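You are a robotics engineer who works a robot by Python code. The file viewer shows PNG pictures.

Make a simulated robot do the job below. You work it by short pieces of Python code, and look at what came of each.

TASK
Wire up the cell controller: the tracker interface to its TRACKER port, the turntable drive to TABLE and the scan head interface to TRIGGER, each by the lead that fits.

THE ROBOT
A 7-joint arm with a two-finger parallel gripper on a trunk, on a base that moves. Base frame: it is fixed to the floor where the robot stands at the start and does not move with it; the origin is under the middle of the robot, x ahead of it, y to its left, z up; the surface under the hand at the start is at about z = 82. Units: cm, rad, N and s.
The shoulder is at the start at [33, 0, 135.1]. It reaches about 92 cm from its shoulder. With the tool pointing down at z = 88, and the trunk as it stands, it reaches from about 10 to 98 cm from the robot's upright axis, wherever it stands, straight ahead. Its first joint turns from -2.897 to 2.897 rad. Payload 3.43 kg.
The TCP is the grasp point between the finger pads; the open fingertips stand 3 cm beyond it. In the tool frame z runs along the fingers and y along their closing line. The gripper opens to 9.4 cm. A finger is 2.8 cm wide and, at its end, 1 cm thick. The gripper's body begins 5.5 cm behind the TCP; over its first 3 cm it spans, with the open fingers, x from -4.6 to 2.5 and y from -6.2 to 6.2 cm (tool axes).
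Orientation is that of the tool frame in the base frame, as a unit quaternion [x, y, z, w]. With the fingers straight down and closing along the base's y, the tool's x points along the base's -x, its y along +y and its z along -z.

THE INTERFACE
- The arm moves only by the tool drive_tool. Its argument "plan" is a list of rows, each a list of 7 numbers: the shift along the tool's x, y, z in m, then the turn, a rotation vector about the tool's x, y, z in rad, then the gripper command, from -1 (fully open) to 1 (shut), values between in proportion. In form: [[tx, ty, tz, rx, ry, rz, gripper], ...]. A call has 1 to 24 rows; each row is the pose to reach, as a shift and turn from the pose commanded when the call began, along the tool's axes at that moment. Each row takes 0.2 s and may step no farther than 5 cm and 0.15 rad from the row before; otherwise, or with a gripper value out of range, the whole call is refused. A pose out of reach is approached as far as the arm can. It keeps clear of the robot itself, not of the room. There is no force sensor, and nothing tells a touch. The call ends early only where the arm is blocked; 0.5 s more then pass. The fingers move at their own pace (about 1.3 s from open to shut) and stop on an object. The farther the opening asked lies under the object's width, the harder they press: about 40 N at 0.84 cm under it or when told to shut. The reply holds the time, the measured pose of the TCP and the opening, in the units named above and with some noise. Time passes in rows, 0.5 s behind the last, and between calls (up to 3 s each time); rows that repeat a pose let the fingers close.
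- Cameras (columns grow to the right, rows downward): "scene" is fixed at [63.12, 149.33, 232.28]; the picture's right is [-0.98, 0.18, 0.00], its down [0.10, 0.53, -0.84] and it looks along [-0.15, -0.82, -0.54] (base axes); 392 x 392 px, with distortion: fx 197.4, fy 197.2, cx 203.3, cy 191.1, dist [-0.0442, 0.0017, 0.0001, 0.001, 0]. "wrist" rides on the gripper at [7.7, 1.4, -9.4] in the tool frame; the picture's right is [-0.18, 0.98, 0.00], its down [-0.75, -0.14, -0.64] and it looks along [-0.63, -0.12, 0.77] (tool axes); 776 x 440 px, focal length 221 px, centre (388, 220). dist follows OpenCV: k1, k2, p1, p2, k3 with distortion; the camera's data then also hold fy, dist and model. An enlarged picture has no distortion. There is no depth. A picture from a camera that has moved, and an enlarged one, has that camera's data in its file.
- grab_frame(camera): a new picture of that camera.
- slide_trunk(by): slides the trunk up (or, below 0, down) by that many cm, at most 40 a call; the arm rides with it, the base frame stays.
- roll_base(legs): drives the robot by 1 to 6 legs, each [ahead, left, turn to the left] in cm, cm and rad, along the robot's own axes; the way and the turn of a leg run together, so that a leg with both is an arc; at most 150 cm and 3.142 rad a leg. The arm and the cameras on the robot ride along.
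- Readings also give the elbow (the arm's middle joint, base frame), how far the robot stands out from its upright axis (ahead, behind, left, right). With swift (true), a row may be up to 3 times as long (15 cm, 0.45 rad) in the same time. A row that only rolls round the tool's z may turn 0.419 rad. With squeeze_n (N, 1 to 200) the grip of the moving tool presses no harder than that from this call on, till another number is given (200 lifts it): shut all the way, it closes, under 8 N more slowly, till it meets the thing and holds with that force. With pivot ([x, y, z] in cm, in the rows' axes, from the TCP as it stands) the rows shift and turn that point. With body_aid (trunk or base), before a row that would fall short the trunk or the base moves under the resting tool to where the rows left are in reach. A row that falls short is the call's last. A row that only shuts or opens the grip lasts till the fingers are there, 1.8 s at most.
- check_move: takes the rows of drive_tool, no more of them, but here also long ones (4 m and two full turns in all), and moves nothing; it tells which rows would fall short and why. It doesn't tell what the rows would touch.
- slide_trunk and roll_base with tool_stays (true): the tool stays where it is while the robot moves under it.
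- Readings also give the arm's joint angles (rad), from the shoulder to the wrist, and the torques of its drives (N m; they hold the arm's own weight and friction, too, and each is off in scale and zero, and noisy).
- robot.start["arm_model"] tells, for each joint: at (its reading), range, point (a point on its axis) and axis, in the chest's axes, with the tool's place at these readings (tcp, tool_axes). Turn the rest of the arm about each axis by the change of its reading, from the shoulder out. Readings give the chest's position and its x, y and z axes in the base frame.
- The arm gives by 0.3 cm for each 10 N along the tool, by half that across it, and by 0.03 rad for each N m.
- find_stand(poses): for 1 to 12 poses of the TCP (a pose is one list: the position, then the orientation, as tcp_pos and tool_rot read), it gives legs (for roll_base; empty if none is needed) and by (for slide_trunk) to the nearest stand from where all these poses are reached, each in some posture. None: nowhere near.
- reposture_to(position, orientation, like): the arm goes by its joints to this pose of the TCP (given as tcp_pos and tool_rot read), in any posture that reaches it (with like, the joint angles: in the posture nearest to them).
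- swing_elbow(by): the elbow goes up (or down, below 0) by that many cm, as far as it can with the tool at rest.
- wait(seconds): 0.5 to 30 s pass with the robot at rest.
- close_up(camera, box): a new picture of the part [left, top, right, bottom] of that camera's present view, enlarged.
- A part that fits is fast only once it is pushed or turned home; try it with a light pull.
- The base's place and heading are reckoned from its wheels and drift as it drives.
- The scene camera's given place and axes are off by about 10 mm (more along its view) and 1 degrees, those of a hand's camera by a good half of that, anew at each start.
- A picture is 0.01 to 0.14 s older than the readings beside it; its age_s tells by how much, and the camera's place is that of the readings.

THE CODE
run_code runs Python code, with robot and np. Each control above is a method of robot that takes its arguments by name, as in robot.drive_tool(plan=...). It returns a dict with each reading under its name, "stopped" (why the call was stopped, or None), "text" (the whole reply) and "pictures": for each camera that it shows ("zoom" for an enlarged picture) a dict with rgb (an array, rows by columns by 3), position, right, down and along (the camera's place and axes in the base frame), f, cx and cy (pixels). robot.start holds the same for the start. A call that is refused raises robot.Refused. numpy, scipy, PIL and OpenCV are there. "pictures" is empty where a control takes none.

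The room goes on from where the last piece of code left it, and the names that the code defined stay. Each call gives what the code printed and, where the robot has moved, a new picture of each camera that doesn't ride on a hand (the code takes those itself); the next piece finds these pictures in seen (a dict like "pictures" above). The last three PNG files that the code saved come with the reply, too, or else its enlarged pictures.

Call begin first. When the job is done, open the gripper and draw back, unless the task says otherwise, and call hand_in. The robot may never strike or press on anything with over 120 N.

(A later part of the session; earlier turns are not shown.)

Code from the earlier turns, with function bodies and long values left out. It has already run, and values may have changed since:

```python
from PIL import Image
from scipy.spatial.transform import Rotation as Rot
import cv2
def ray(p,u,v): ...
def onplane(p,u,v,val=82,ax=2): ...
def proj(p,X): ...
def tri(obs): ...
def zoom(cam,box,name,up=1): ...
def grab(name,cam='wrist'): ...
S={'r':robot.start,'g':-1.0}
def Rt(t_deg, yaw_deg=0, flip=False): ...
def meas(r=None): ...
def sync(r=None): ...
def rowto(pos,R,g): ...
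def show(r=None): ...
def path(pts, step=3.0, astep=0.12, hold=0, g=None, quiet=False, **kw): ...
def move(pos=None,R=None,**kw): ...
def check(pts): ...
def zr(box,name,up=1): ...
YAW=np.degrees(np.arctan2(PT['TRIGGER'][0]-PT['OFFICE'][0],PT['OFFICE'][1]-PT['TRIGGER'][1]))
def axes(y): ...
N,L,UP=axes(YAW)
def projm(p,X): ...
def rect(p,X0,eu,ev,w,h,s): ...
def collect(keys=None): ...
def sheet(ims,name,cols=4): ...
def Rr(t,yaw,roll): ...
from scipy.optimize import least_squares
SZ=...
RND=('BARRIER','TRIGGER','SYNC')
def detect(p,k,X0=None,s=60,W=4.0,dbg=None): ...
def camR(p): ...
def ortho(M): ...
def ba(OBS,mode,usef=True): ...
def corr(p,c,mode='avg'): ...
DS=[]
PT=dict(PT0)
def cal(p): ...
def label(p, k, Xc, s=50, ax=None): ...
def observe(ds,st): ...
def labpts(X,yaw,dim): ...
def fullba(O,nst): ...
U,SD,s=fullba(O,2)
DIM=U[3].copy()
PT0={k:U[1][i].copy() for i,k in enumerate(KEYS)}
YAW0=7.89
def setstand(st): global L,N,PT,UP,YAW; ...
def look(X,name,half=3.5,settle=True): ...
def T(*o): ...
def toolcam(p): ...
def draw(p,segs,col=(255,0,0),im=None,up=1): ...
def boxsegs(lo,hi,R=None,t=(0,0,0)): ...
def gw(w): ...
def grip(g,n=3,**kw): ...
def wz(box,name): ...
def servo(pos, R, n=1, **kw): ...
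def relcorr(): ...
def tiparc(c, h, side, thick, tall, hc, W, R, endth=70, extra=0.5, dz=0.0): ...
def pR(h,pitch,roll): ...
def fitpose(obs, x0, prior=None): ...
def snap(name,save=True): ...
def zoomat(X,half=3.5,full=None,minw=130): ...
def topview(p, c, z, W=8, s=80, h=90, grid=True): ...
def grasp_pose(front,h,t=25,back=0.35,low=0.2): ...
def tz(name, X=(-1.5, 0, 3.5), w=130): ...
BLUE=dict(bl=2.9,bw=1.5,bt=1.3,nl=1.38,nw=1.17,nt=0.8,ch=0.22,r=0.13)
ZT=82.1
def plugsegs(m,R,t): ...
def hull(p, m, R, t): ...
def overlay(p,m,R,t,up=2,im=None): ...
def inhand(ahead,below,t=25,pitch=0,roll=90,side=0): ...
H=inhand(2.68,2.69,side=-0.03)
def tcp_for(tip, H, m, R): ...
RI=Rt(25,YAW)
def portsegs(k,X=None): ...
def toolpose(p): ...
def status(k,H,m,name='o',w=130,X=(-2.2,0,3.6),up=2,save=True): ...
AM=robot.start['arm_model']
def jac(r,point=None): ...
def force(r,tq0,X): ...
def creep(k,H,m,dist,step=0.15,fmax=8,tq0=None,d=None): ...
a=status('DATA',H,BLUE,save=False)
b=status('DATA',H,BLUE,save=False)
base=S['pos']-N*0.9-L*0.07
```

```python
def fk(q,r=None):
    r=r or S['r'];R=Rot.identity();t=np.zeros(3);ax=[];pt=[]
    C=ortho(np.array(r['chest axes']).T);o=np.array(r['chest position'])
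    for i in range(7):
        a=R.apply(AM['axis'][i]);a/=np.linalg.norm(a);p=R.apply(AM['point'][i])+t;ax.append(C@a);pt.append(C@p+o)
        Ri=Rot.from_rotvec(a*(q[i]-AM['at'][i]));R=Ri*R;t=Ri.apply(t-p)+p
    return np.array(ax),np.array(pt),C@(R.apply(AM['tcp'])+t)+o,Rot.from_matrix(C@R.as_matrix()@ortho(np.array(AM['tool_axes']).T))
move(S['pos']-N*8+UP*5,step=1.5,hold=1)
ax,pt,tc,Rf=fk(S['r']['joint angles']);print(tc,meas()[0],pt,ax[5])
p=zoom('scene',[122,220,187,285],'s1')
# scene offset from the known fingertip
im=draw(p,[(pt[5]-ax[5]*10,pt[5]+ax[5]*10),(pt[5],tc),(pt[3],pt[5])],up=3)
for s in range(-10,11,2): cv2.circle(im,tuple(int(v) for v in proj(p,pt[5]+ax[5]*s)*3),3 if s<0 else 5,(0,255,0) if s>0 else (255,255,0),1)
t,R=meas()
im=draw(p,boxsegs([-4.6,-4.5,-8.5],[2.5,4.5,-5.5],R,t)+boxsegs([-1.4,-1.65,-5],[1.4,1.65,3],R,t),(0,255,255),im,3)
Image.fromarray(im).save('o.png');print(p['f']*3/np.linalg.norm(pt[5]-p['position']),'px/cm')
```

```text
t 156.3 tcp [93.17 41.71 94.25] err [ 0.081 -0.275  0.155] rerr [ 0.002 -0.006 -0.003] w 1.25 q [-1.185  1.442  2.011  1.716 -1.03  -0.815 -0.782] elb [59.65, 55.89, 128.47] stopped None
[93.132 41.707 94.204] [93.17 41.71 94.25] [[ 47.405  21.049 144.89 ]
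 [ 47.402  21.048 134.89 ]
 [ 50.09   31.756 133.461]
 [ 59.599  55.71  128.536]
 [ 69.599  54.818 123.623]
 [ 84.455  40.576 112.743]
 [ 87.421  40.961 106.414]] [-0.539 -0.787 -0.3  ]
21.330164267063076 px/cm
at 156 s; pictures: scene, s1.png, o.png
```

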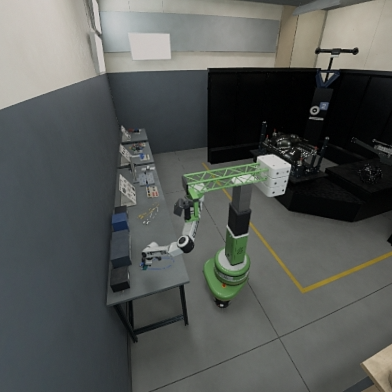

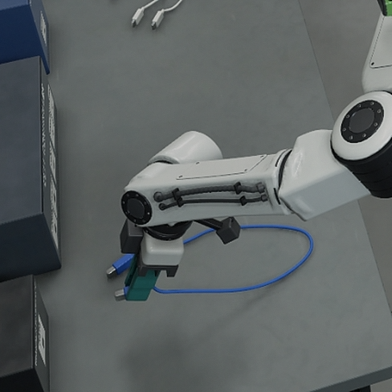

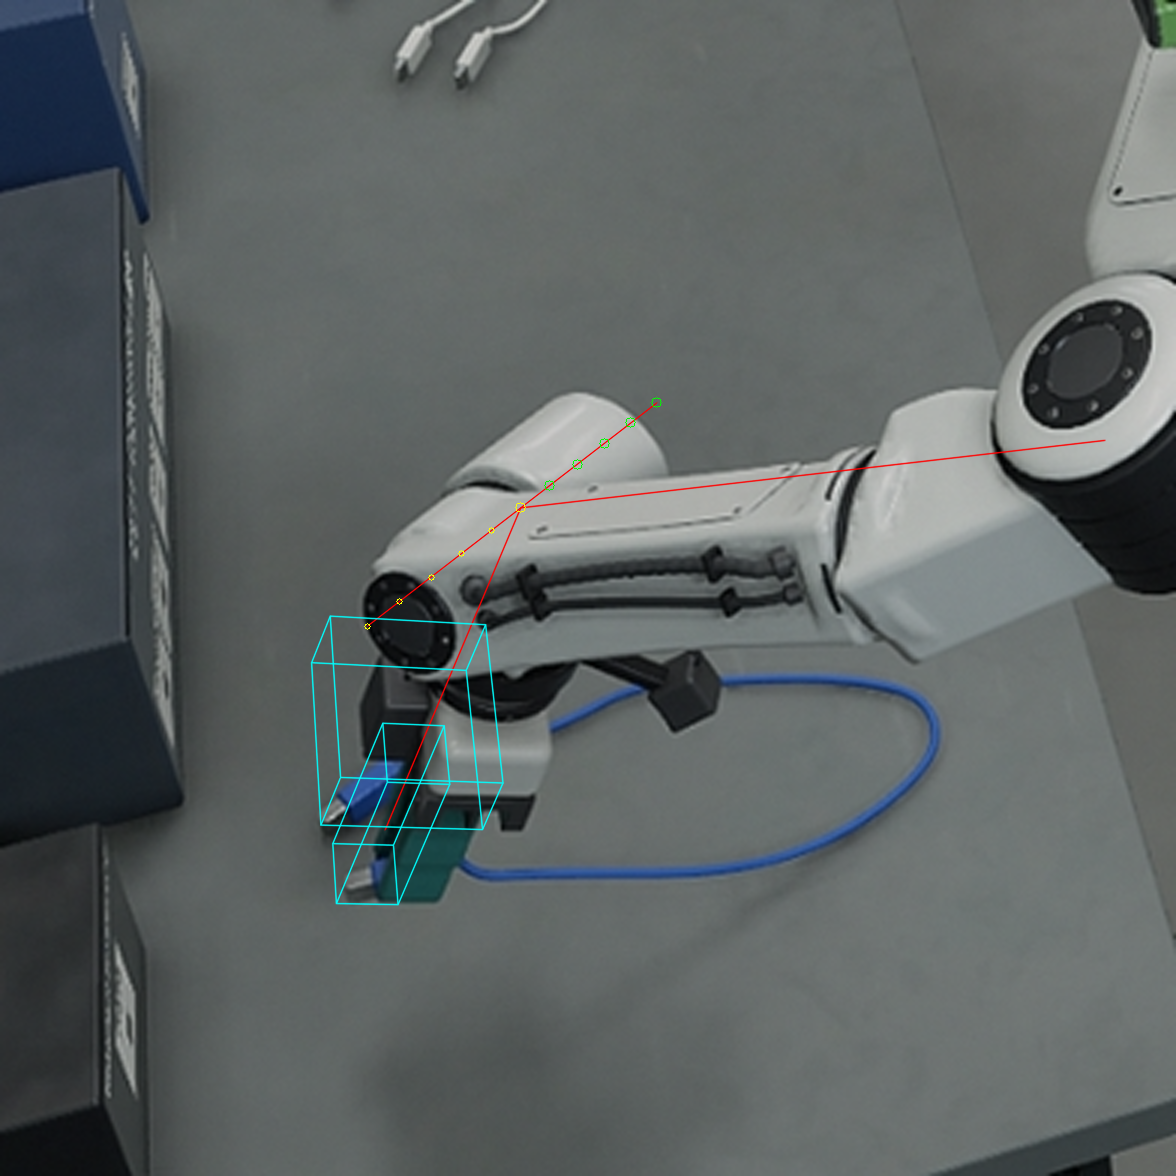

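```python
move([90,36,96],RI,step=1.5,hold=1)
ims=[zoom('scene',[122,215,197,290],'s1')['rgb']]
def rollN(a,R=None): return Rot.from_rotvec(N*np.radians(a))*(RI if R is None else R)
check([([90,36,96],rollN(45)),([90,36,96],rollN(85))])
check([([90,36,96],rollN(-45)),([90,36,96],rollN(-85))])
move([90,38,96],rollN(-45),astep=0.08,hold=3)
ims.append(zoom('scene',[122,215,197,290],'s1')['rgb']);snap('gf')
sheet([cv2.resize(i,None,fx=2,fy=2,interpolation=cv2.INTER_CUBIC) for i in ims],'sh',2)
```

```text
t 157.7 tcp [90.13 35.95 96.09] err [ 0.13 -0.05  0.09] rerr [ 0.002 -0.006 -0.001] w 1.25 q [-1.187  1.429  1.972  1.936 -0.899 -0.977 -0.988] elb [59.39, 55.86, 128.2] stopped None
every row is in reach
every row is in reach
t 160.6 tcp [89.99 38.02 96.32] err [-0.01  0.02  0.32] rerr [-0.    -0.006  0.001] w 1.25 q [-1.531  1.087  1.941  1.581 -1.946 -0.754  0.115] elb [47.67, 53.54, 116.92] stopped None
at 161 s; pictures: scene, s1.png, gf.png, sh.png
```

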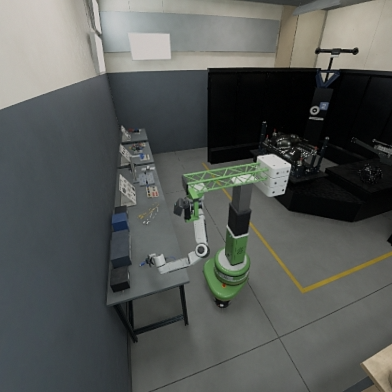

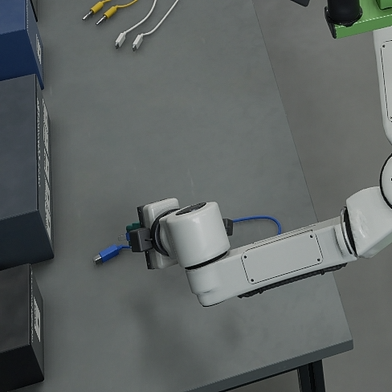

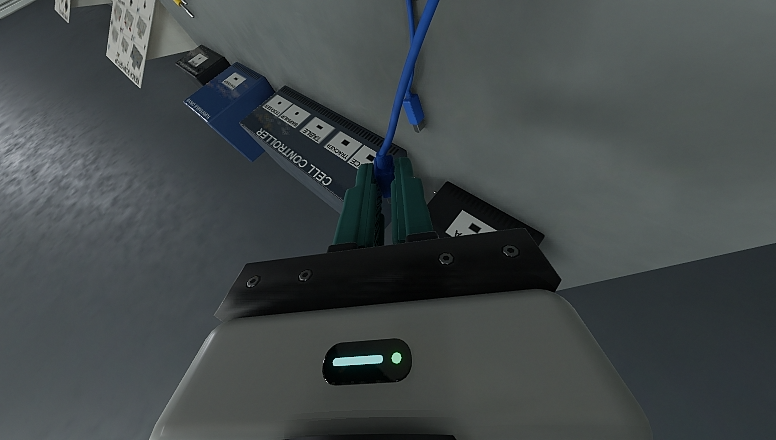

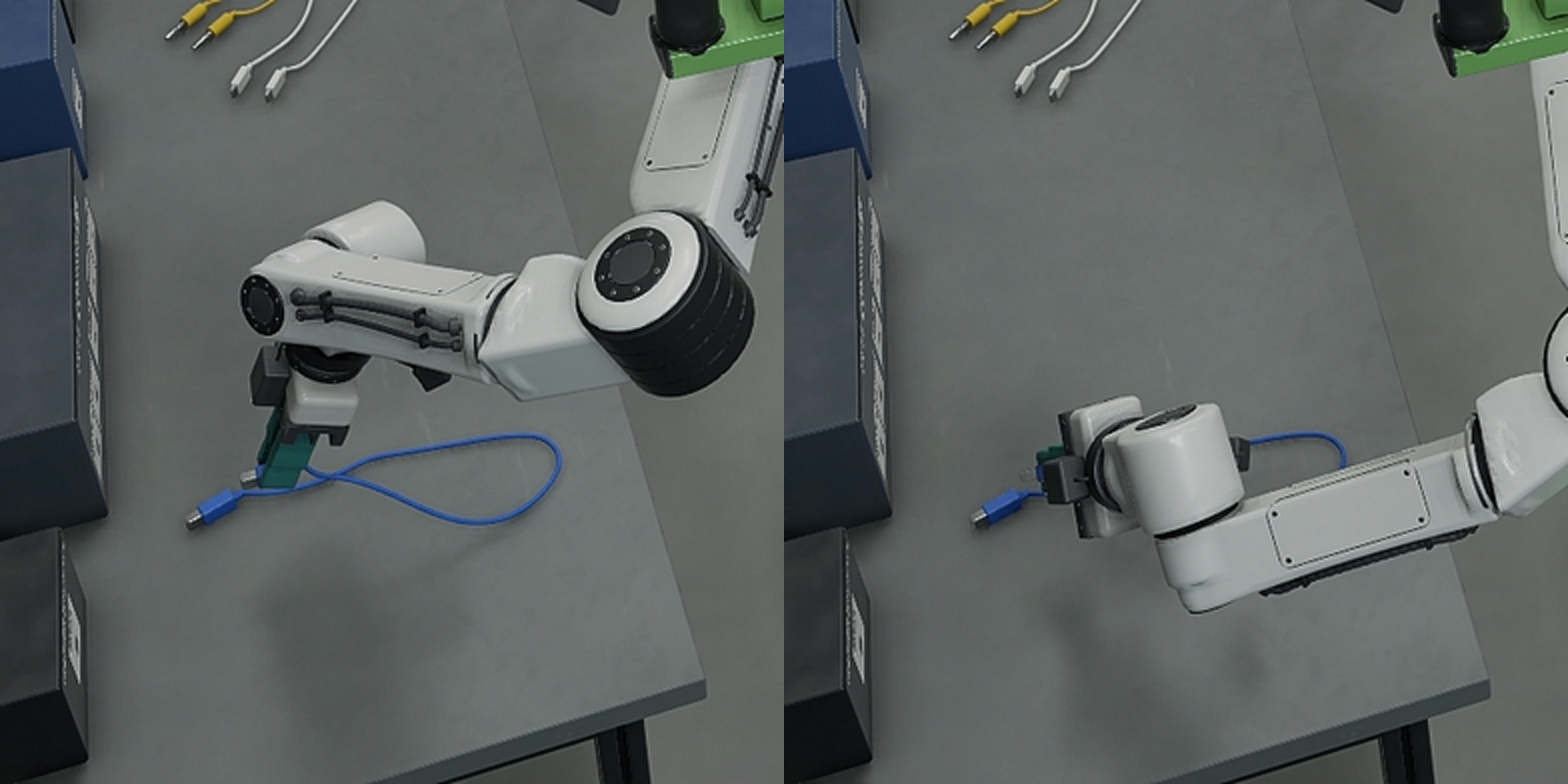

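```python
p=wz([350,75,480,149],'b6')
Image.fromarray(p['rgb']).resize((1552,880),Image.BICUBIC).save('o.png');print(onplane(p,388,220,82.8))
zoom('scene',[130,245,162,277],'s1',2);
```

```text
[98.532 30.304 82.8  ]
at 161 s; pictures: o.png, s1.png
```

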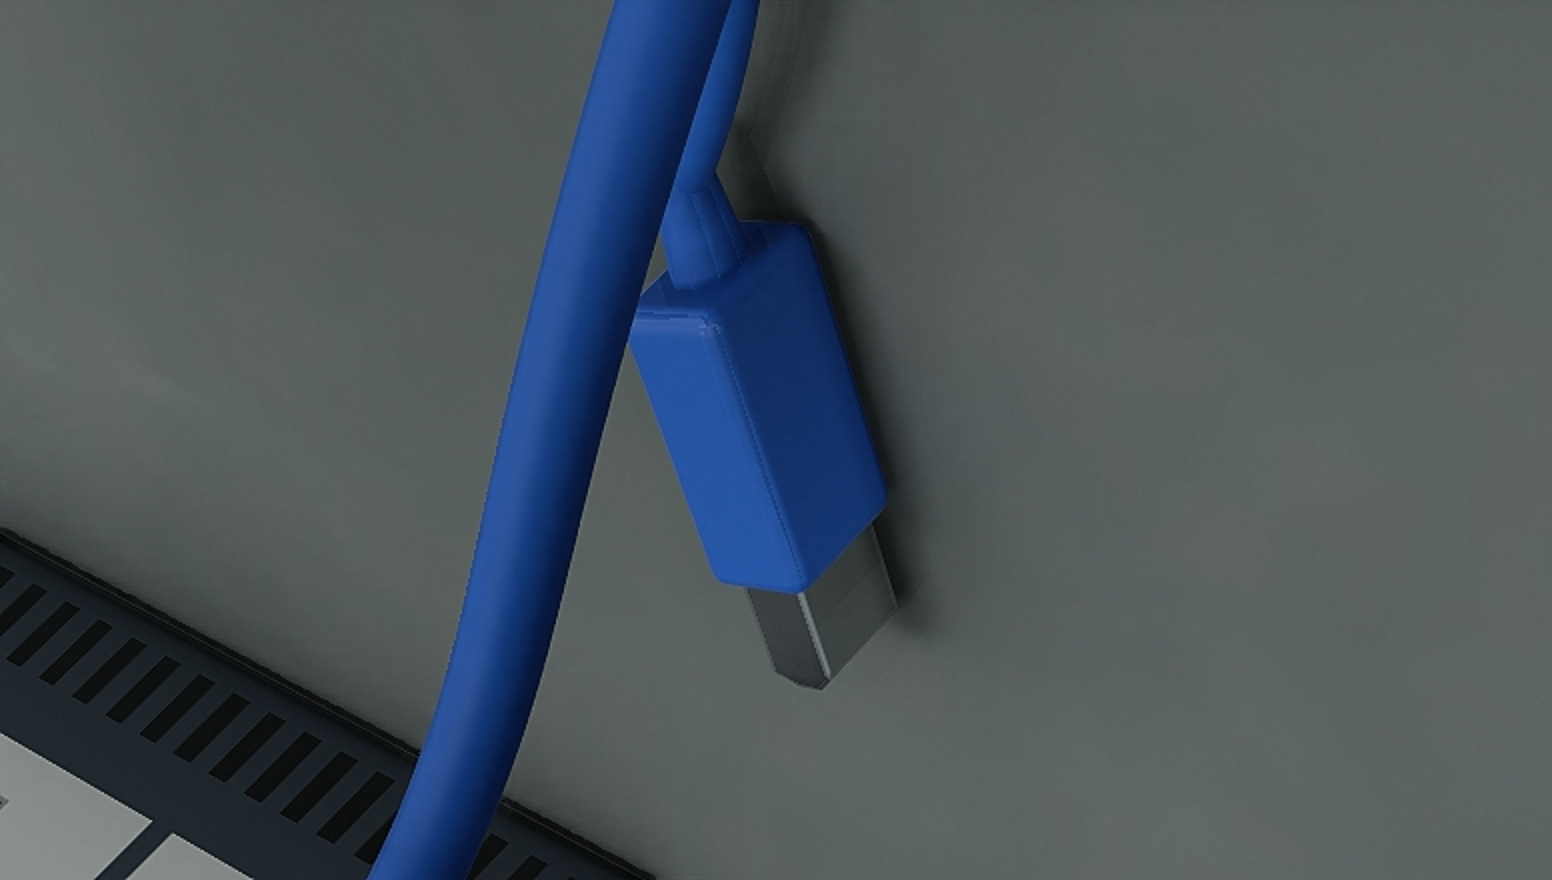

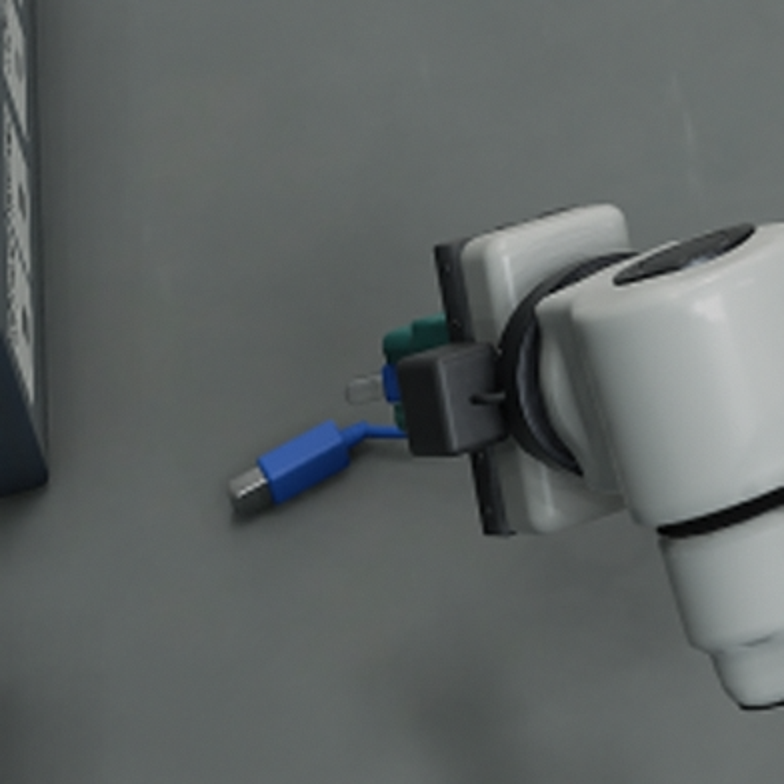

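```python
move([90,36,96],RI,astep=0.08,hold=1)
RNG=np.array(AM['range'])
def Rside(delta,t=25,side=1):
    R=rollN(90*side,Rt(t,YAW));x=R.apply([1,0,0]);R1=Rot.from_rotvec(x*np.radians(delta))*R
    return R1 if R1.apply([0,0,1])[2]<=0 else Rot.from_rotvec(-x*np.radians(delta))*R
def clear(q,r=None):
    ax,pt,tc,R=fk(q,r);a6=ax[5];w=pt[5]
    def cyl(c,a,r_): return c[2]-r_*np.sqrt(max(0,1-a[2]**2))
    wr=min(cyl(w+a6*3.5,a6,4.0),cyl(w-a6*10.5,a6,3.8))
    fa=min(cyl(w-ax[4]*s-a6*o,a6,4.0) for s in(8,22) for o in(3.5,10.5))
    return dict(wrist=round(wr-ZT,1),fore=round(fa-ZT,1),elbow=round(pt[3][2]-7-ZT,1),wN=round(max((w+a6*3.5)@N,(w-a6*10.5)@N)+4,1))
def ik(pos,R,q0,r=None,q3=None):
    def res(q):
        ax,pt,tc,Rf=fk(q,r);return np.r_[tc-pos,(Rf*R.inv()).as_rotvec()*20,(q-q0)*.02,0 if q3 is None else (q[2]-q3)*5]
    s=least_squares(res,np.clip(q0,RNG[:,0]+.01,RNG[:,1]-.01),bounds=(RNG[:,0],RNG[:,1]),max_nfev=60);return s.x,np.linalg.norm(s.fun[:6])
RS=Rside(4);print(RS.as_matrix())
ch=np.array(S['r']['chest position']);print(ch@N,ch@L)
for dn,dl,dz in((8,-18,-5),(8,-25,-8)):
    r=dict(S['r']);r['chest position']=ch+N*dn+L*dl+UP*dz
    for k in('DATA','TRACKER'):
        for q3 in(0,0.6,1.2,1.8):
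            q,e=ik(tcp_for(PT[k],H,BLUE,RS),RS,np.array([-.3,.6,q3,1.3,1.2,-1.3,-1.]),r,q3);print(dn,dl,dz,k,np.round(q,2),round(e,2),clear(q,r))
```

```text
t 163.1 tcp [90.2  35.88 96.08] err [ 0.2  -0.12  0.08] rerr [ 0.002 -0.    -0.001] w 1.25 q [-1.182  1.436  1.974  1.934 -0.906 -0.976 -0.991] elb [59.71, 55.83, 128.49] stopped None
[[-0.954  0.021  0.298]
 [ 0.299  0.067  0.952]
 [-0.     0.998 -0.07 ]]
49.76248891986441 14.678511385708433
8 -18 -5 DATA [-0.29  0.16  0.    1.55  1.36 -0.86  0.24] 0.0 {'wrist': np.float64(1.8), 'fore': np.float64(5.6), 'elbow': np.float64(4.7), 'wN': np.float64(104.4)}
8 -18 -5 DATA [-0.79  0.19  0.6   1.55  1.28 -0.96  0.21] 0.0 {'wrist': np.float64(1.9), 'fore': np.float64(5.9), 'elbow': np.float64(4.9), 'wN': np.float64(104.3)}
8 -18 -5 DATA [-1.19  0.34  1.2   1.53  1.14 -1.16  0.13] 0.0 {'wrist': np.float64(2.2), 'fore': np.float64(7.2), 'elbow': np.float64(6.3), 'wN': np.float64(104.0)}
8 -18 -5 DATA [-1.14  0.86  1.8   1.46  0.63 -1.61 -0.25] 0.0 {'wrist': np.float64(1.8), 'fore': np.float64(10.5), 'elbow': np.float64(15.8), 'wN': np.float64(106.3)}
8 -18 -5 TRACKER [ 0.32  0.12  0.    1.6   1.48 -1.46  0.16] 0.0 {'wrist': np.float64(2.1), 'fore': np.float64(5.7), 'elbow': np.float64(4.4), 'wN': np.float64(102.1)}
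8 -18 -5 TRACKER [-0.2   0.14  0.6   1.6   1.41 -1.54  0.15] 0.0 {'wrist': np.float64(2.1), 'fore': np.float64(5.8), 'elbow': np.float64(4.5), 'wN': np.float64(102.1)}
8 -18 -5 TRACKER [-0.64  0.27  1.2   1.59  1.26 -1.71  0.11] 0.0 {'wrist': np.float64(2.2), 'fore': np.float64(6.6), 'elbow': np.float64(5.4), 'wN': np.float64(101.9)}
8 -18 -5 TRACKER [-0.72  0.6   1.64  1.56  0.87 -2.01 -0.08] 0.38 {'wrist': np.float64(2.3), 'fore': np.float64(9.6), 'elbow': np.float64(10.1), 'wN': np.float64(102.4)}
8 -25 -8 DATA [-0.45  0.22  0.    1.55  1.23 -0.72  0.39] 0.0 {'wrist': np.float64(1.5), 'fore': np.float64(3.6), 'elbow': np.float64(2.3), 'wN': np.float64(104.8)}
8 -25 -8 DATA [-0.93  0.26  0.6   1.55  1.16 -0.85  0.32] 0.0 {'wrist': np.float64(1.6), 'fore': np.float64(4.1), 'elbow': np.float64(2.7), 'wN': np.float64(104.6)}
8 -25 -8 DATA [-1.28  0.45  1.2   1.53  1.01 -1.08  0.18] 0.0 {'wrist': np.float64(2.0), 'fore': np.float64(6.2), 'elbow': np.float64(4.9), 'wN': np.float64(104.2)}
8 -25 -8 DATA [-1.23  0.96  1.8   1.46  0.55 -1.5  -0.25] 0.0 {'wrist': np.float64(1.8), 'fore': np.float64(10.6), 'elbow': np.float64(15.7), 'wN': np.float64(106.3)}
8 -25 -8 TRACKER [ 0.15  0.06  0.    1.75  1.43 -1.3   0.28] 0.0 {'wrist': np.float64(1.7), 'fore': np.float64(3.1), 'elbow': np.float64(1.0), 'wN': np.float64(102.5)}
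8 -25 -8 TRACKER [-0.41  0.08  0.6   1.75  1.39 -1.35  0.27] 0.0 {'wrist': np.float64(1.7), 'fore': np.float64(3.1), 'elbow': np.float64(1.0), 'wN': np.float64(102.5)}
8 -25 -8 TRACKER [-0.92  0.16  1.2   1.75  1.32 -1.46  0.25] 0.0 {'wrist': np.float64(1.8), 'fore': np.float64(3.5), 'elbow': np.float64(1.4), 'wN': np.float64(102.4)}
8 -25 -8 TRACKER [-0.91  0.74  1.77  1.69  0.75 -2.01 -0.09] 0.05 {'wrist': np.float64(2.3), 'fore': np.float64(9.6), 'elbow': np.float64(10.0), 'wN': np.float64(102.8)}
at 163 s; pictures: scene
```

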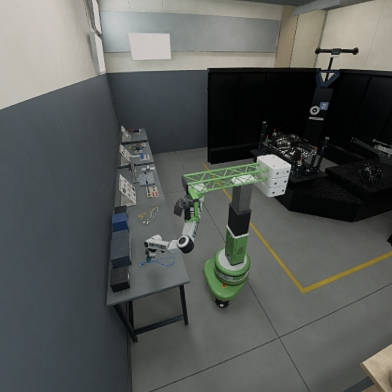

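```python
r=robot.roll_base(legs=[[10,-22,0]],tool_stays=True);print(r['text']);sync(r)
def locate(O,st0):
    views=sorted({o['v'] for o in O});vi={v:i for i,v in enumerate(views)};Q=[cal(o['p']) for o in O]
    def res(x):
        st=x[:6];dv=x[6:].reshape(-1,6);Rs=Rot.from_rotvec(st[3:]).as_matrix();Rv=Rot.from_rotvec(dv[:,3:]).as_matrix();out=[]
        for o,q in zip(O,Q):
            j=vi[o['v']];X=PT0[o['k']];pts=X[None];uv=o['uv'][None]
            if o['lab'] is not None: pts=np.r_[pts,labpts(X,YAW0,DIM)];uv=np.r_[uv,o['lab']]
            pts=(pts-[110,10,86])@Rs.T+[110,10,86]+st[:3]
            d=(pts-q['position']-dv[j,:3])@(Rv[j]@camR(q));out.append(((d[:,:2]/d[:,2:]*q['f']+[q['cx'],q['cy']]-uv)/.6).ravel())
        return np.concatenate(out+[dv[:,:3].ravel()/.05,dv[:,3:].ravel()/.0006,st[3:5]/.0005])
    s=least_squares(res,np.r_[st0,np.zeros(6*len(views))],loss='soft_l1',x_scale='jac')
    sd=np.sqrt(np.diag(np.linalg.inv(s.jac.T@s.jac)))
    print('stand',s.x[:3],s.x[3:6]*1e3,'sd',sd[:3],sd[5]*1e3,'n',len(O),'med',np.median(np.abs(s.fun)));return s.x[:6]
ST=U[4][1].copy();DS2=DS;DS=[]
for pos,R in[([92,33,94],RI),([92,30,93],Rt(30,-10)),([90,34,94],Rt(40,YAW)),([88,36,93],Rt(45,0))]:
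    move(pos,R,step=1.5,astep=0.08,hold=1);print(list(collect(['DATA','OFFICE','TRACKER','TABLE','BARRIER','TRIGGER'])))
O3=observe(DS,2);print([(o['v'][1],o['k'],np.round(o['off'],2),o['lab'] is not None) for o in O3])
ST=locate(O3,ST);setstand(ST);RI=Rt(25,YAW);print(YAW)
```

```text
t: 164.6
tcp_pos: [90.16, 36.04, 96.11]
tool_rot: [-0.064, 0.974, 0.014, 0.216]
width: 1.25
joint angles: [-1.253, 1.454, 1.997, 1.944, -0.922, -0.932, -0.937]
joint torques: [1.04, 11.57, -12.28, 3.22, -0.36, 0.33, 0.1]
elbow: [58.7, 54.43, 129.1]
trunk travel left (down, up): [-54.4, 6.6]
robot x, y, heading: [16.46, 14.44, 0.145]
stands out: [78.8, 45.0, 41.0, 32.2]
chest position: [48.88, 18.84, 134.86]
chest axes: [[0.9902, 0.1393, -0.0002], [-0.1393, 0.9902, -0.0002], [0.0001, 0.0002, 1.0]]
cut short: leg 1
t 166.5 tcp [91.94 32.98 93.96] err [-0.06 -0.02 -0.04] rerr [-0.    -0.    -0.002] w 1.25 q [-1.171  1.379  1.99   1.908 -0.853 -0.979 -0.993] elb [61.29, 52.99, 126.06] stopped None
['DATA']
t 168.3 tcp [92.   29.91 92.82] err [ 0.   -0.09 -0.18] rerr [ 0.001 -0.002  0.001] w 1.25 q [-1.159  1.395  2.063  1.913 -0.822 -0.764 -0.784] elb [61.96, 52.89, 126.73] stopped None
['DATA', 'OFFICE']
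t 170.3 tcp [89.92 34.2  93.91] err [-0.08  0.2  -0.09] rerr [-0.    -0.002  0.003] w 1.25 q [-1.396  1.236  2.004  2.08  -0.456 -0.949 -1.051] elb [53.42, 53.32, 121.3] stopped None
['DATA', 'OFFICE', 'TRACKER', 'TABLE', 'BARRIER']
t 171.7 tcp [87.98 35.98 92.96] err [-0.02 -0.02 -0.04] rerr [0.002 0.001 0.001] w 1.25 q [-1.503  1.283  2.098  2.077 -0.387 -0.702 -0.976] elb [49.75, 54.15, 122.57] stopped None
['DATA', 'OFFICE', 'TRACKER', 'TABLE', 'BARRIER', 'TRIGGER']
[(0, 'DATA', array([ 0.15, -0.04]), True), (1, 'DATA', array([0.1 , 0.12]), True), (2, 'DATA', array([-0.05,  0.05]), True), (2, 'OFFICE', array([-0.02,  0.05]), True), (2, 'TRACKER', array([-0.02,  0.05]), True), (2, 'TABLE', array([-0.01,  0.04]), True), (2, 'BARRIER', array([-0.01,  0.04]), True), (3, 'DATA', array([ 0.04, -0.02]), True), (3, 'OFFICE', array([ 0.01, -0.02]), False), (3, 'TRACKER', array([-0.01, -0.02]), True), (3, 'TABLE', array([-0.02, -0.01]), True), (3, 'BARRIER', array([-0.04, -0.  ]), True), (3, 'TRIGGER', array([-0.05, -0.  ]), True)]
stand [ 0.206 -0.299 -0.017] [ 0.233  0.05  -4.452] sd [0.042 0.038 0.036] 0.5758832813476463 n 13 med 0.28123234553945053
7.634946064020193
at 172 s; pictures: scene, 373_zoom.png, 374_zoom.png, 375_zoom.png
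```

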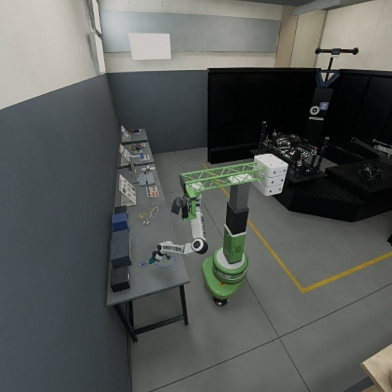

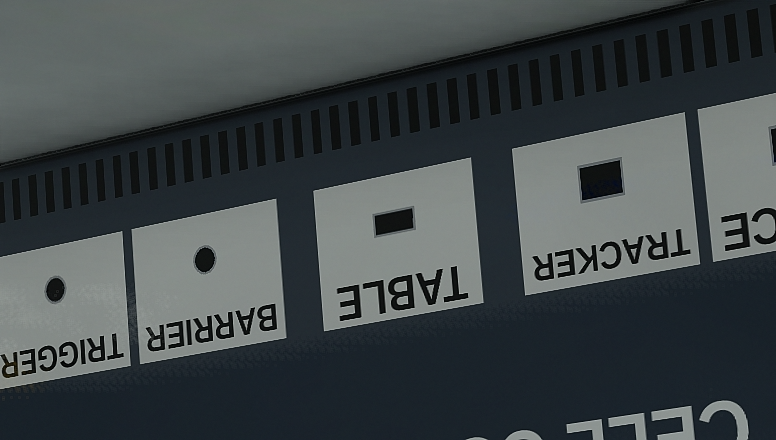

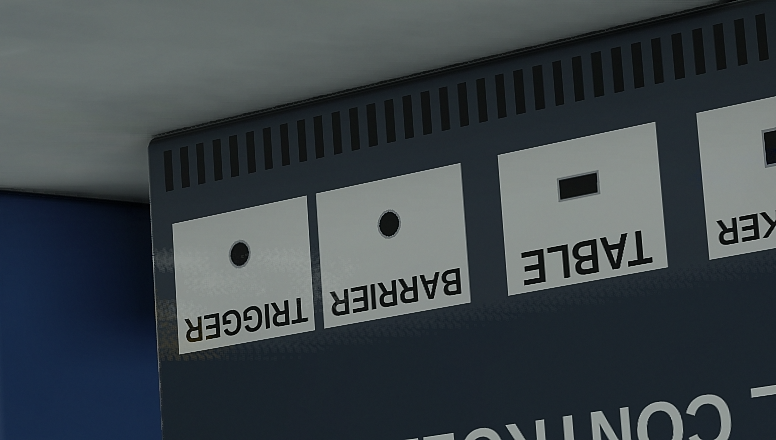

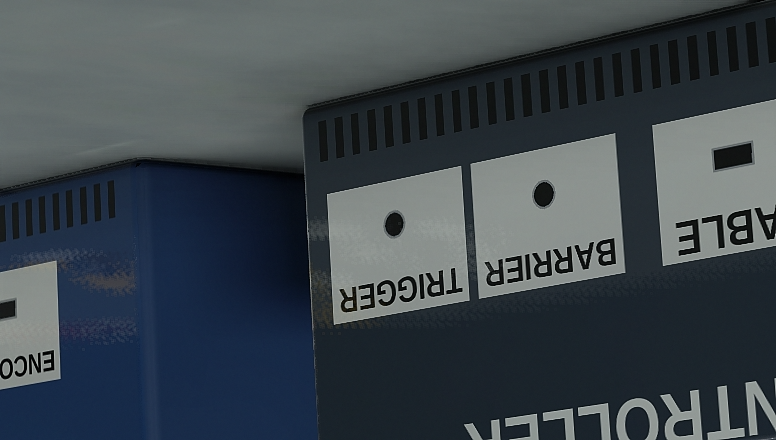

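```python
move([92,34,95],Rt(30,YAW),step=1.5,astep=0.08,hold=1)
r=robot.swing_elbow(by=-14);S['r']=r;show()
r=robot.roll_base(legs=[[8,-20,0]],tool_stays=True);print(r['text'],r['stopped']);sync(r)
```

```text
t 173.3 tcp [92.   33.92 94.95] err [ 0.   -0.08 -0.05] rerr [0.005 0.001 0.003] w 1.25 q [-1.223  1.374  1.974  1.958 -0.759 -0.967 -1.026] elb [59.82, 53.53, 125.94] stopped None
t 174.8 tcp [91.99 34.08 94.85] err [-0.01  0.08 -0.15] rerr [-0.     0.002 -0.001] w 1.25 q [-1.438  0.93   1.707  1.969 -0.661 -1.251 -0.552] elb [52.37, 48.35, 112.5] stopped None
t: 179.7
tcp_pos: [92.25, 33.96, 94.79]
tool_rot: [-0.062, 0.964, 0.017, 0.258]
width: 1.25
joint angles: [-1.862, 1.122, 1.805, 1.799, -1.072, -0.942, -0.014]
joint torques: [0.56, 10.63, -12.81, 5.37, -0.82, 0.7, 0.1]
elbow: [49.44, 31.45, 118.14]
trunk travel left (down, up): [-54.3, 6.7]
robot x, y, heading: [27.24, -4.19, 0.135]
stands out: [72.4, 45.0, 42.5, 34.6]
chest position: [59.89, 0.19, 134.79]
chest axes: [[0.9906, 0.1366, -0.0002], [-0.1366, 0.9906, -0.0001], [0.0002, 0.0001, 1.0]] None
at 180 s; pictures: scene
```

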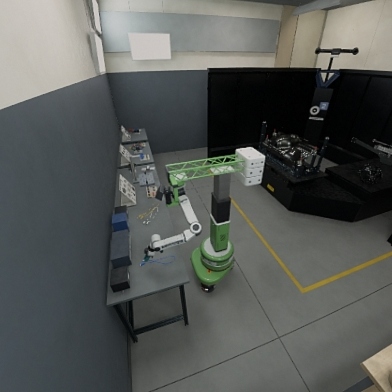

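```python
def relocate(poses,keys):
    global DS,ST,RI
    DS=[]
    for pos,R in poses:
        r=move(pos,R,step=1.5,astep=0.08,hold=1,quiet=True)
        if r['stopped']: return
        collect(keys)
    O=observe(DS,2);print([(o['v'][1],o['k'],np.round(o['off'],2).tolist(),o['lab'] is not None) for o in O])
    ST=locate(O,ST);setstand(ST);RI=Rt(25,YAW);print(YAW);show()
relocate([([92,34,94],Rt(42,YAW)),([93,32,92],Rt(45,-5)),([92,30,93],Rt(45,15)),([91,32,95],Rt(40,YAW))],['DATA','OFFICE','TRACKER','TABLE','BARRIER','TRIGGER'])
snap('gf');zoom('scene',[122,215,197,290],'s1',2);
```

```text
[(0, 'DATA', [0.17, -0.03], True), (0, 'OFFICE', [0.1, -0.03], True), (0, 'TRACKER', [0.09, -0.03], True), (0, 'TABLE', [0.09, -0.03], True), (0, 'BARRIER', [0.09, -0.02], True), (0, 'TRIGGER', [0.1, -0.02], True), (1, 'DATA', [0.12, -0.03], True), (1, 'TRACKER', [0.03, -0.05], True), (1, 'TABLE', [0.0, -0.05], True), (1, 'BARRIER', [-0.03, -0.05], True), (1, 'TRIGGER', [-0.06, -0.05], True), (2, 'DATA', [0.14, 0.03], True), (2, 'OFFICE', [0.06, 0.05], True), (2, 'TRACKER', [0.04, 0.05], True), (2, 'TABLE', [0.02, 0.07], True), (2, 'BARRIER', [0.02, 0.07], True), (2, 'TRIGGER', [0.01, 0.08], True), (3, 'DATA', [0.22, -0.09], True), (3, 'OFFICE', [0.09, -0.09], True), (3, 'TRACKER', [0.05, -0.09], True), (3, 'TABLE', [0.04, -0.08], True), (3, 'BARRIER', [0.02, -0.08], True), (3, 'TRIGGER', [0.0, -0.09], True)]
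stand [ 0.334 -0.417 -0.029] [ 0.107  0.158 -5.854] sd [0.032 0.031 0.032] 0.4770020517113069 n 23 med 0.2950629882789002
7.554586176133956
t 186.0 tcp [91.05 32.01 95.14] err [0.05 0.01 0.14] rerr [ 0.003 -0.004  0.006] w 1.25 q [-2.032  1.044  1.868  1.909 -0.99  -0.798  0.024] elb [45.01, 28.17, 115.18] stopped None
at 186 s; pictures: scene, gf.png, s1.png
```

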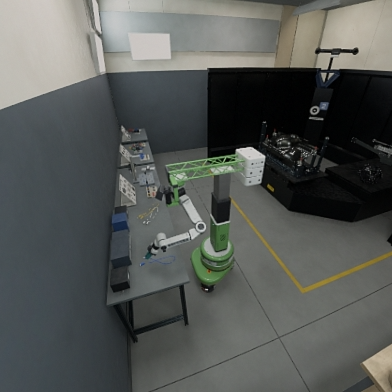

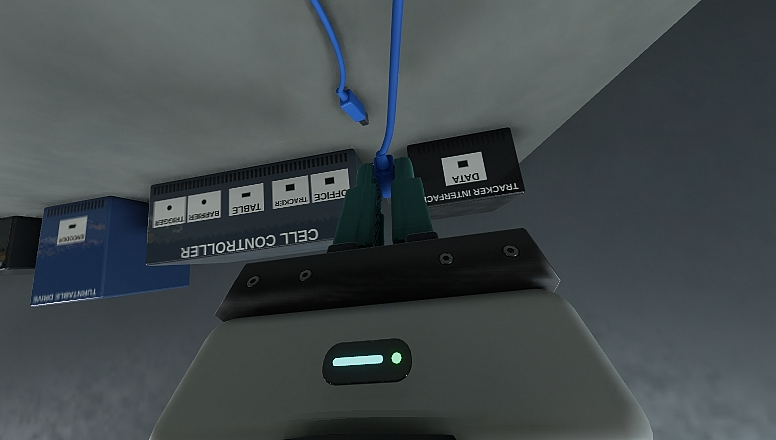

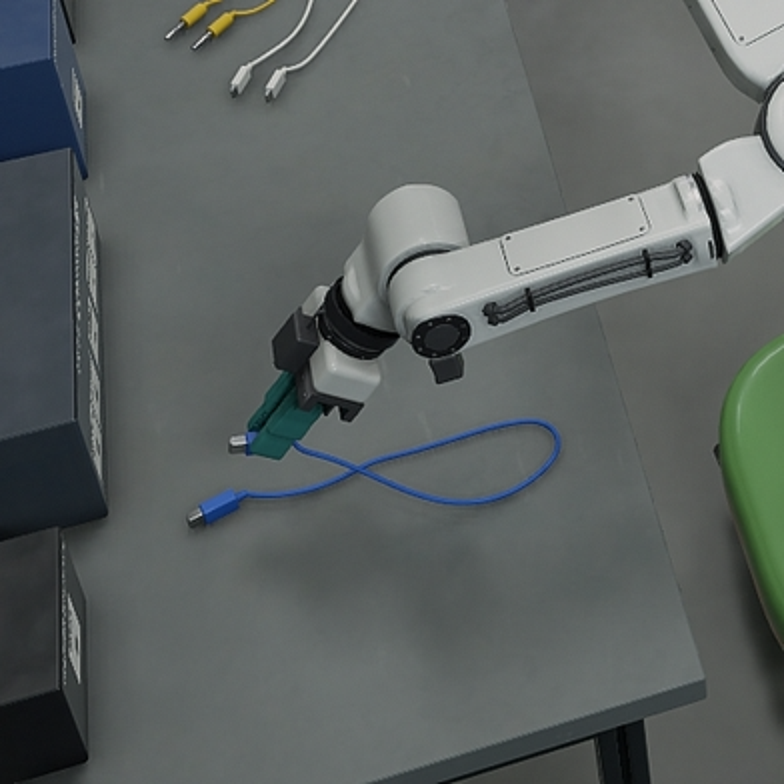

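```python
def W3(n,l,z): return N*n+L*l+UP*z
def clr(): print({k:float(v) for k,v in clear(S['r']['joint angles']).items()})
RS=Rside(4)
move(W3(97,24,95),rollN(40),step=1.5,astep=0.08,hold=1);clr()
r=robot.swing_elbow(by=-8);S['r']=r;show();clr()
move(W3(100,25,94),RS,step=1.5,astep=0.08,hold=1);clr()
snap('gf');zoom('scene',[122,205,197,280],'s1',2);
```

```text
t 188.3 tcp [92.95 36.51 95.12] err [-0.053 -0.034  0.12 ] rerr [-0.004  0.001  0.003] w 1.25 q [-1.745  1.026  1.81   2.011 -0.211 -1.377 -0.223] elb [53.89, 31.21, 114.92] stopped None
{'wrist': 22.1, 'fore': 26.1, 'elbow': 25.7, 'wN': 94.4}
t 189.5 tcp [93.01 36.5  95.03] err [ 0.007 -0.044  0.03 ] rerr [0.    0.001 0.003] w 1.25 q [-1.89   0.728  1.674  2.037 -0.087 -1.395  0.127] elb [52.53, 23.86, 106.71] stopped None
{'wrist': 22.0, 'fore': 20.2, 'elbow': 17.8, 'wN': 92.7}
t 192.0 tcp [95.9  37.82 94.11] err [ 0.055 -0.11   0.11 ] rerr [0.001 0.001 0.006] w 1.25 q [-1.681  0.714  1.951  1.85   0.85  -1.491 -0.019] elb [57.55, 23.73, 105.76] stopped None
{'wrist': 9.7, 'fore': 16.9, 'elbow': 16.8, 'wN': 95.8}
at 192 s; pictures: scene, gf.png, s1.png
```

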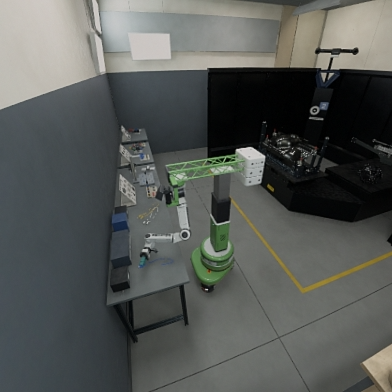

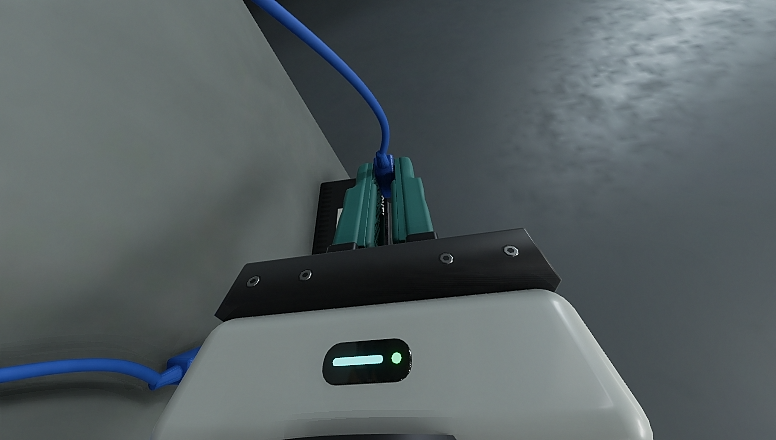

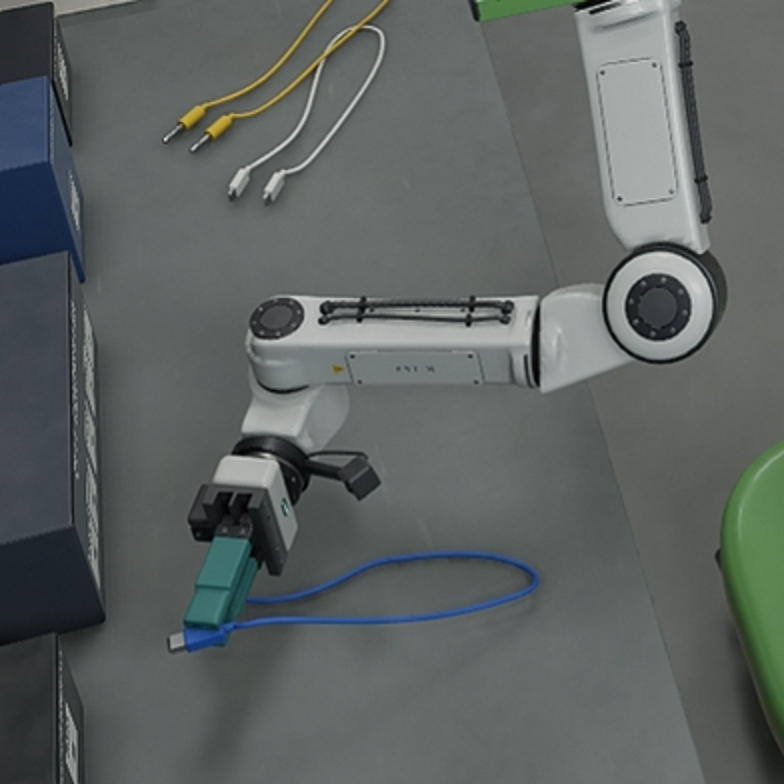

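```python
def sview(name='s1',box=[118,225,183,290]): return zoom('scene',box,name,2)
move(W3(104,34,91),RS,step=1.0,hold=1);clr()
a=sview()['rgb']
move(W3(106,27,91),RS,step=1.0,hold=1);clr()
b=sview()['rgb'];sheet([cv2.resize(i,None,fx=2,fy=2,interpolation=cv2.INTER_CUBIC) for i in (a,b)],'s1',2)
snap('gf');
```

```text
t 194.7 tcp [98.62 47.41 91.24] err [-0.007  0.032  0.24 ] rerr [0.001 0.001 0.006] w 1.25 q [-1.508  0.747  1.731  1.496  0.805 -1.26  -0.15 ] elb [61.71, 24.99, 107.06] stopped None
{'wrist': 6.5, 'fore': 14.7, 'elbow': 18.1, 'wN': 101.1}
t 196.7 tcp [101.45  40.63  91.16] err [-0.08  -0.072  0.16 ] rerr [0.    0.002 0.007] w 1.25 q [-1.428  0.674  1.726  1.559  0.852 -1.386 -0.094] elb [63.67, 22.73, 105.31] stopped None
{'wrist': 6.6, 'fore': 14.4, 'elbow': 16.4, 'wN': 102.5}
at 197 s; pictures: scene, s1.png, gf.png
```

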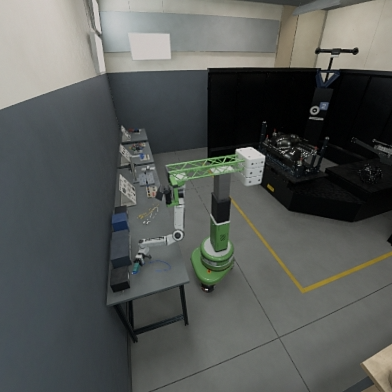

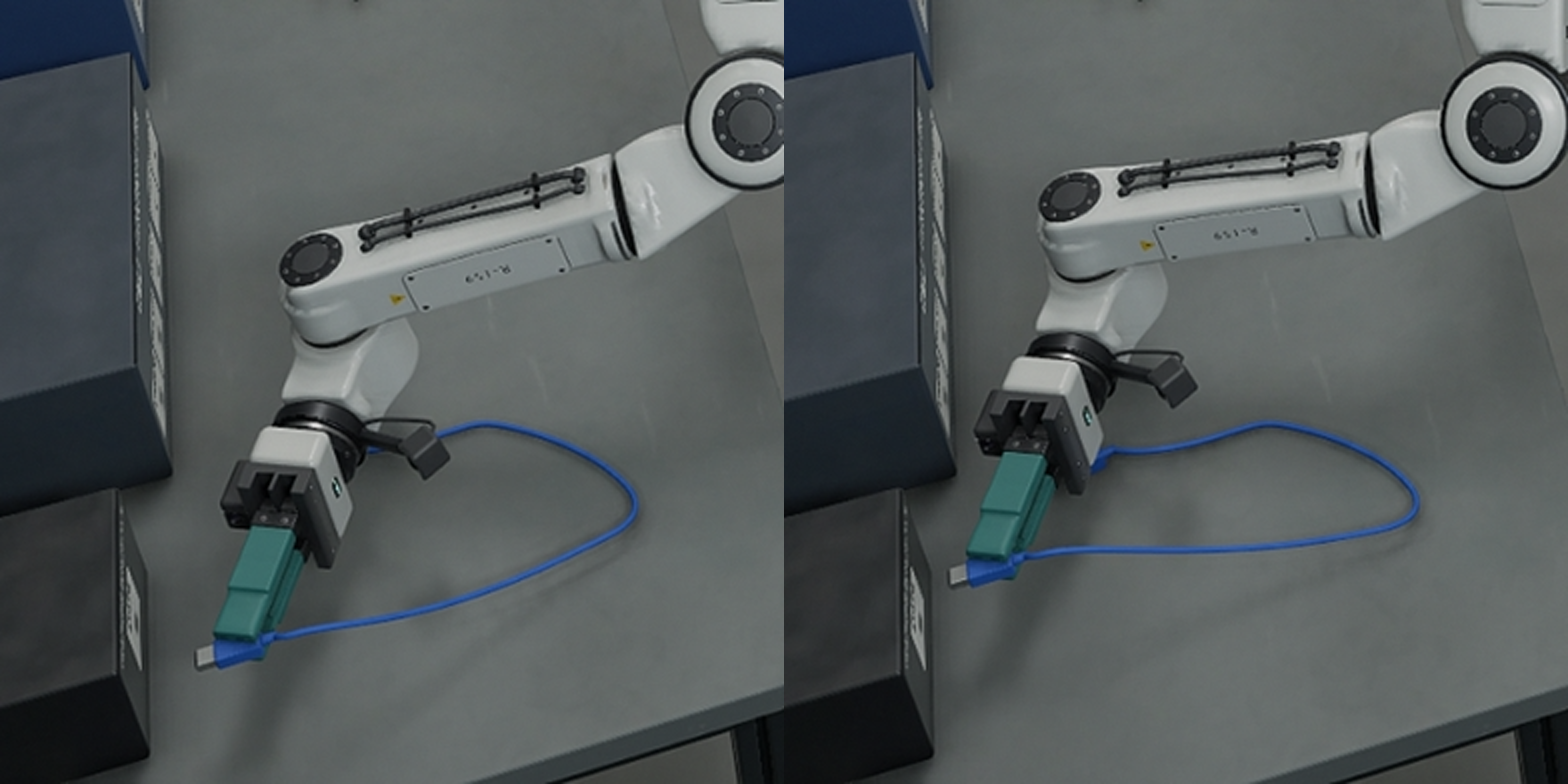

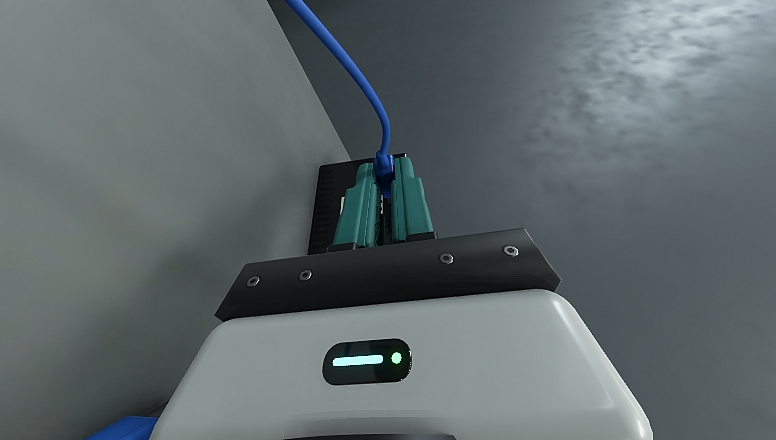

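```python
move(W3(100,29,94),RS,step=1.5,hold=0,quiet=True)
move(W3(98,30,94),RI,step=1.5,astep=0.08,hold=1);clr()
zp=ZT+0.76+2.69+0.05
move(W3(97,31,zp+1),RI,step=1,hold=0,quiet=True)
move(W3(97,31,zp),RI,step=0.3,hold=1)
grip(gw(3.6),n=2)
move(S['pos']+UP*4,step=1,hold=0,quiet=True)
grip(gw(5),n=0,quiet=True)
move(W3(101,21,94),Rt(10,25),hold=1)
p=look(W3(100,19,82.8),'b6',7)
c=W3(100,19,0);Image.fromarray(topview(p,c,83.6,12,70)).save('o.png');print(c);snap('gf');
```

```text
t 202.6 tcp [93.18 42.53 94.2 ] err [-0.025 -0.094  0.2  ] rerr [-0.002 -0.    -0.003] w 1.25 q [-1.756  0.82   1.328  1.496 -0.974 -1.297  0.426] elb [54.31, 27.38, 110.03] stopped None
{'wrist': 25.1, 'fore': 22.2, 'elbow': 21.1, 'wN': 94.6}
t 205.7 tcp [92.07 43.48 85.66] err [-0.012 -0.004  0.06 ] rerr [-0.    -0.    -0.001] w 1.25 q [-1.759  0.73   1.361  1.304 -0.949 -1.136  0.586] elb [54.89, 25.2, 107.66] stopped None
t 206.9 tcp [92.09 43.5  85.68] err [0.008 0.016 0.08 ] rerr [-0.    -0.    -0.001] w 3.65 q [-1.759  0.731  1.361  1.304 -0.949 -1.136  0.586] elb [55.01, 25.24, 107.67] stopped None
t 210.3 tcp [97.41 33.97 94.28] err [ 0.048 -0.126  0.28 ] rerr [ 0.002 -0.001  0.005] w 5.04 q [-1.508  0.841  1.323  1.587 -0.789 -1.593 -0.204] elb [61.65, 28.48, 110.89] stopped None
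[96.634 31.982  0.   ]
at 211 s; pictures: scene, b6.png, o.png, gf.png
```

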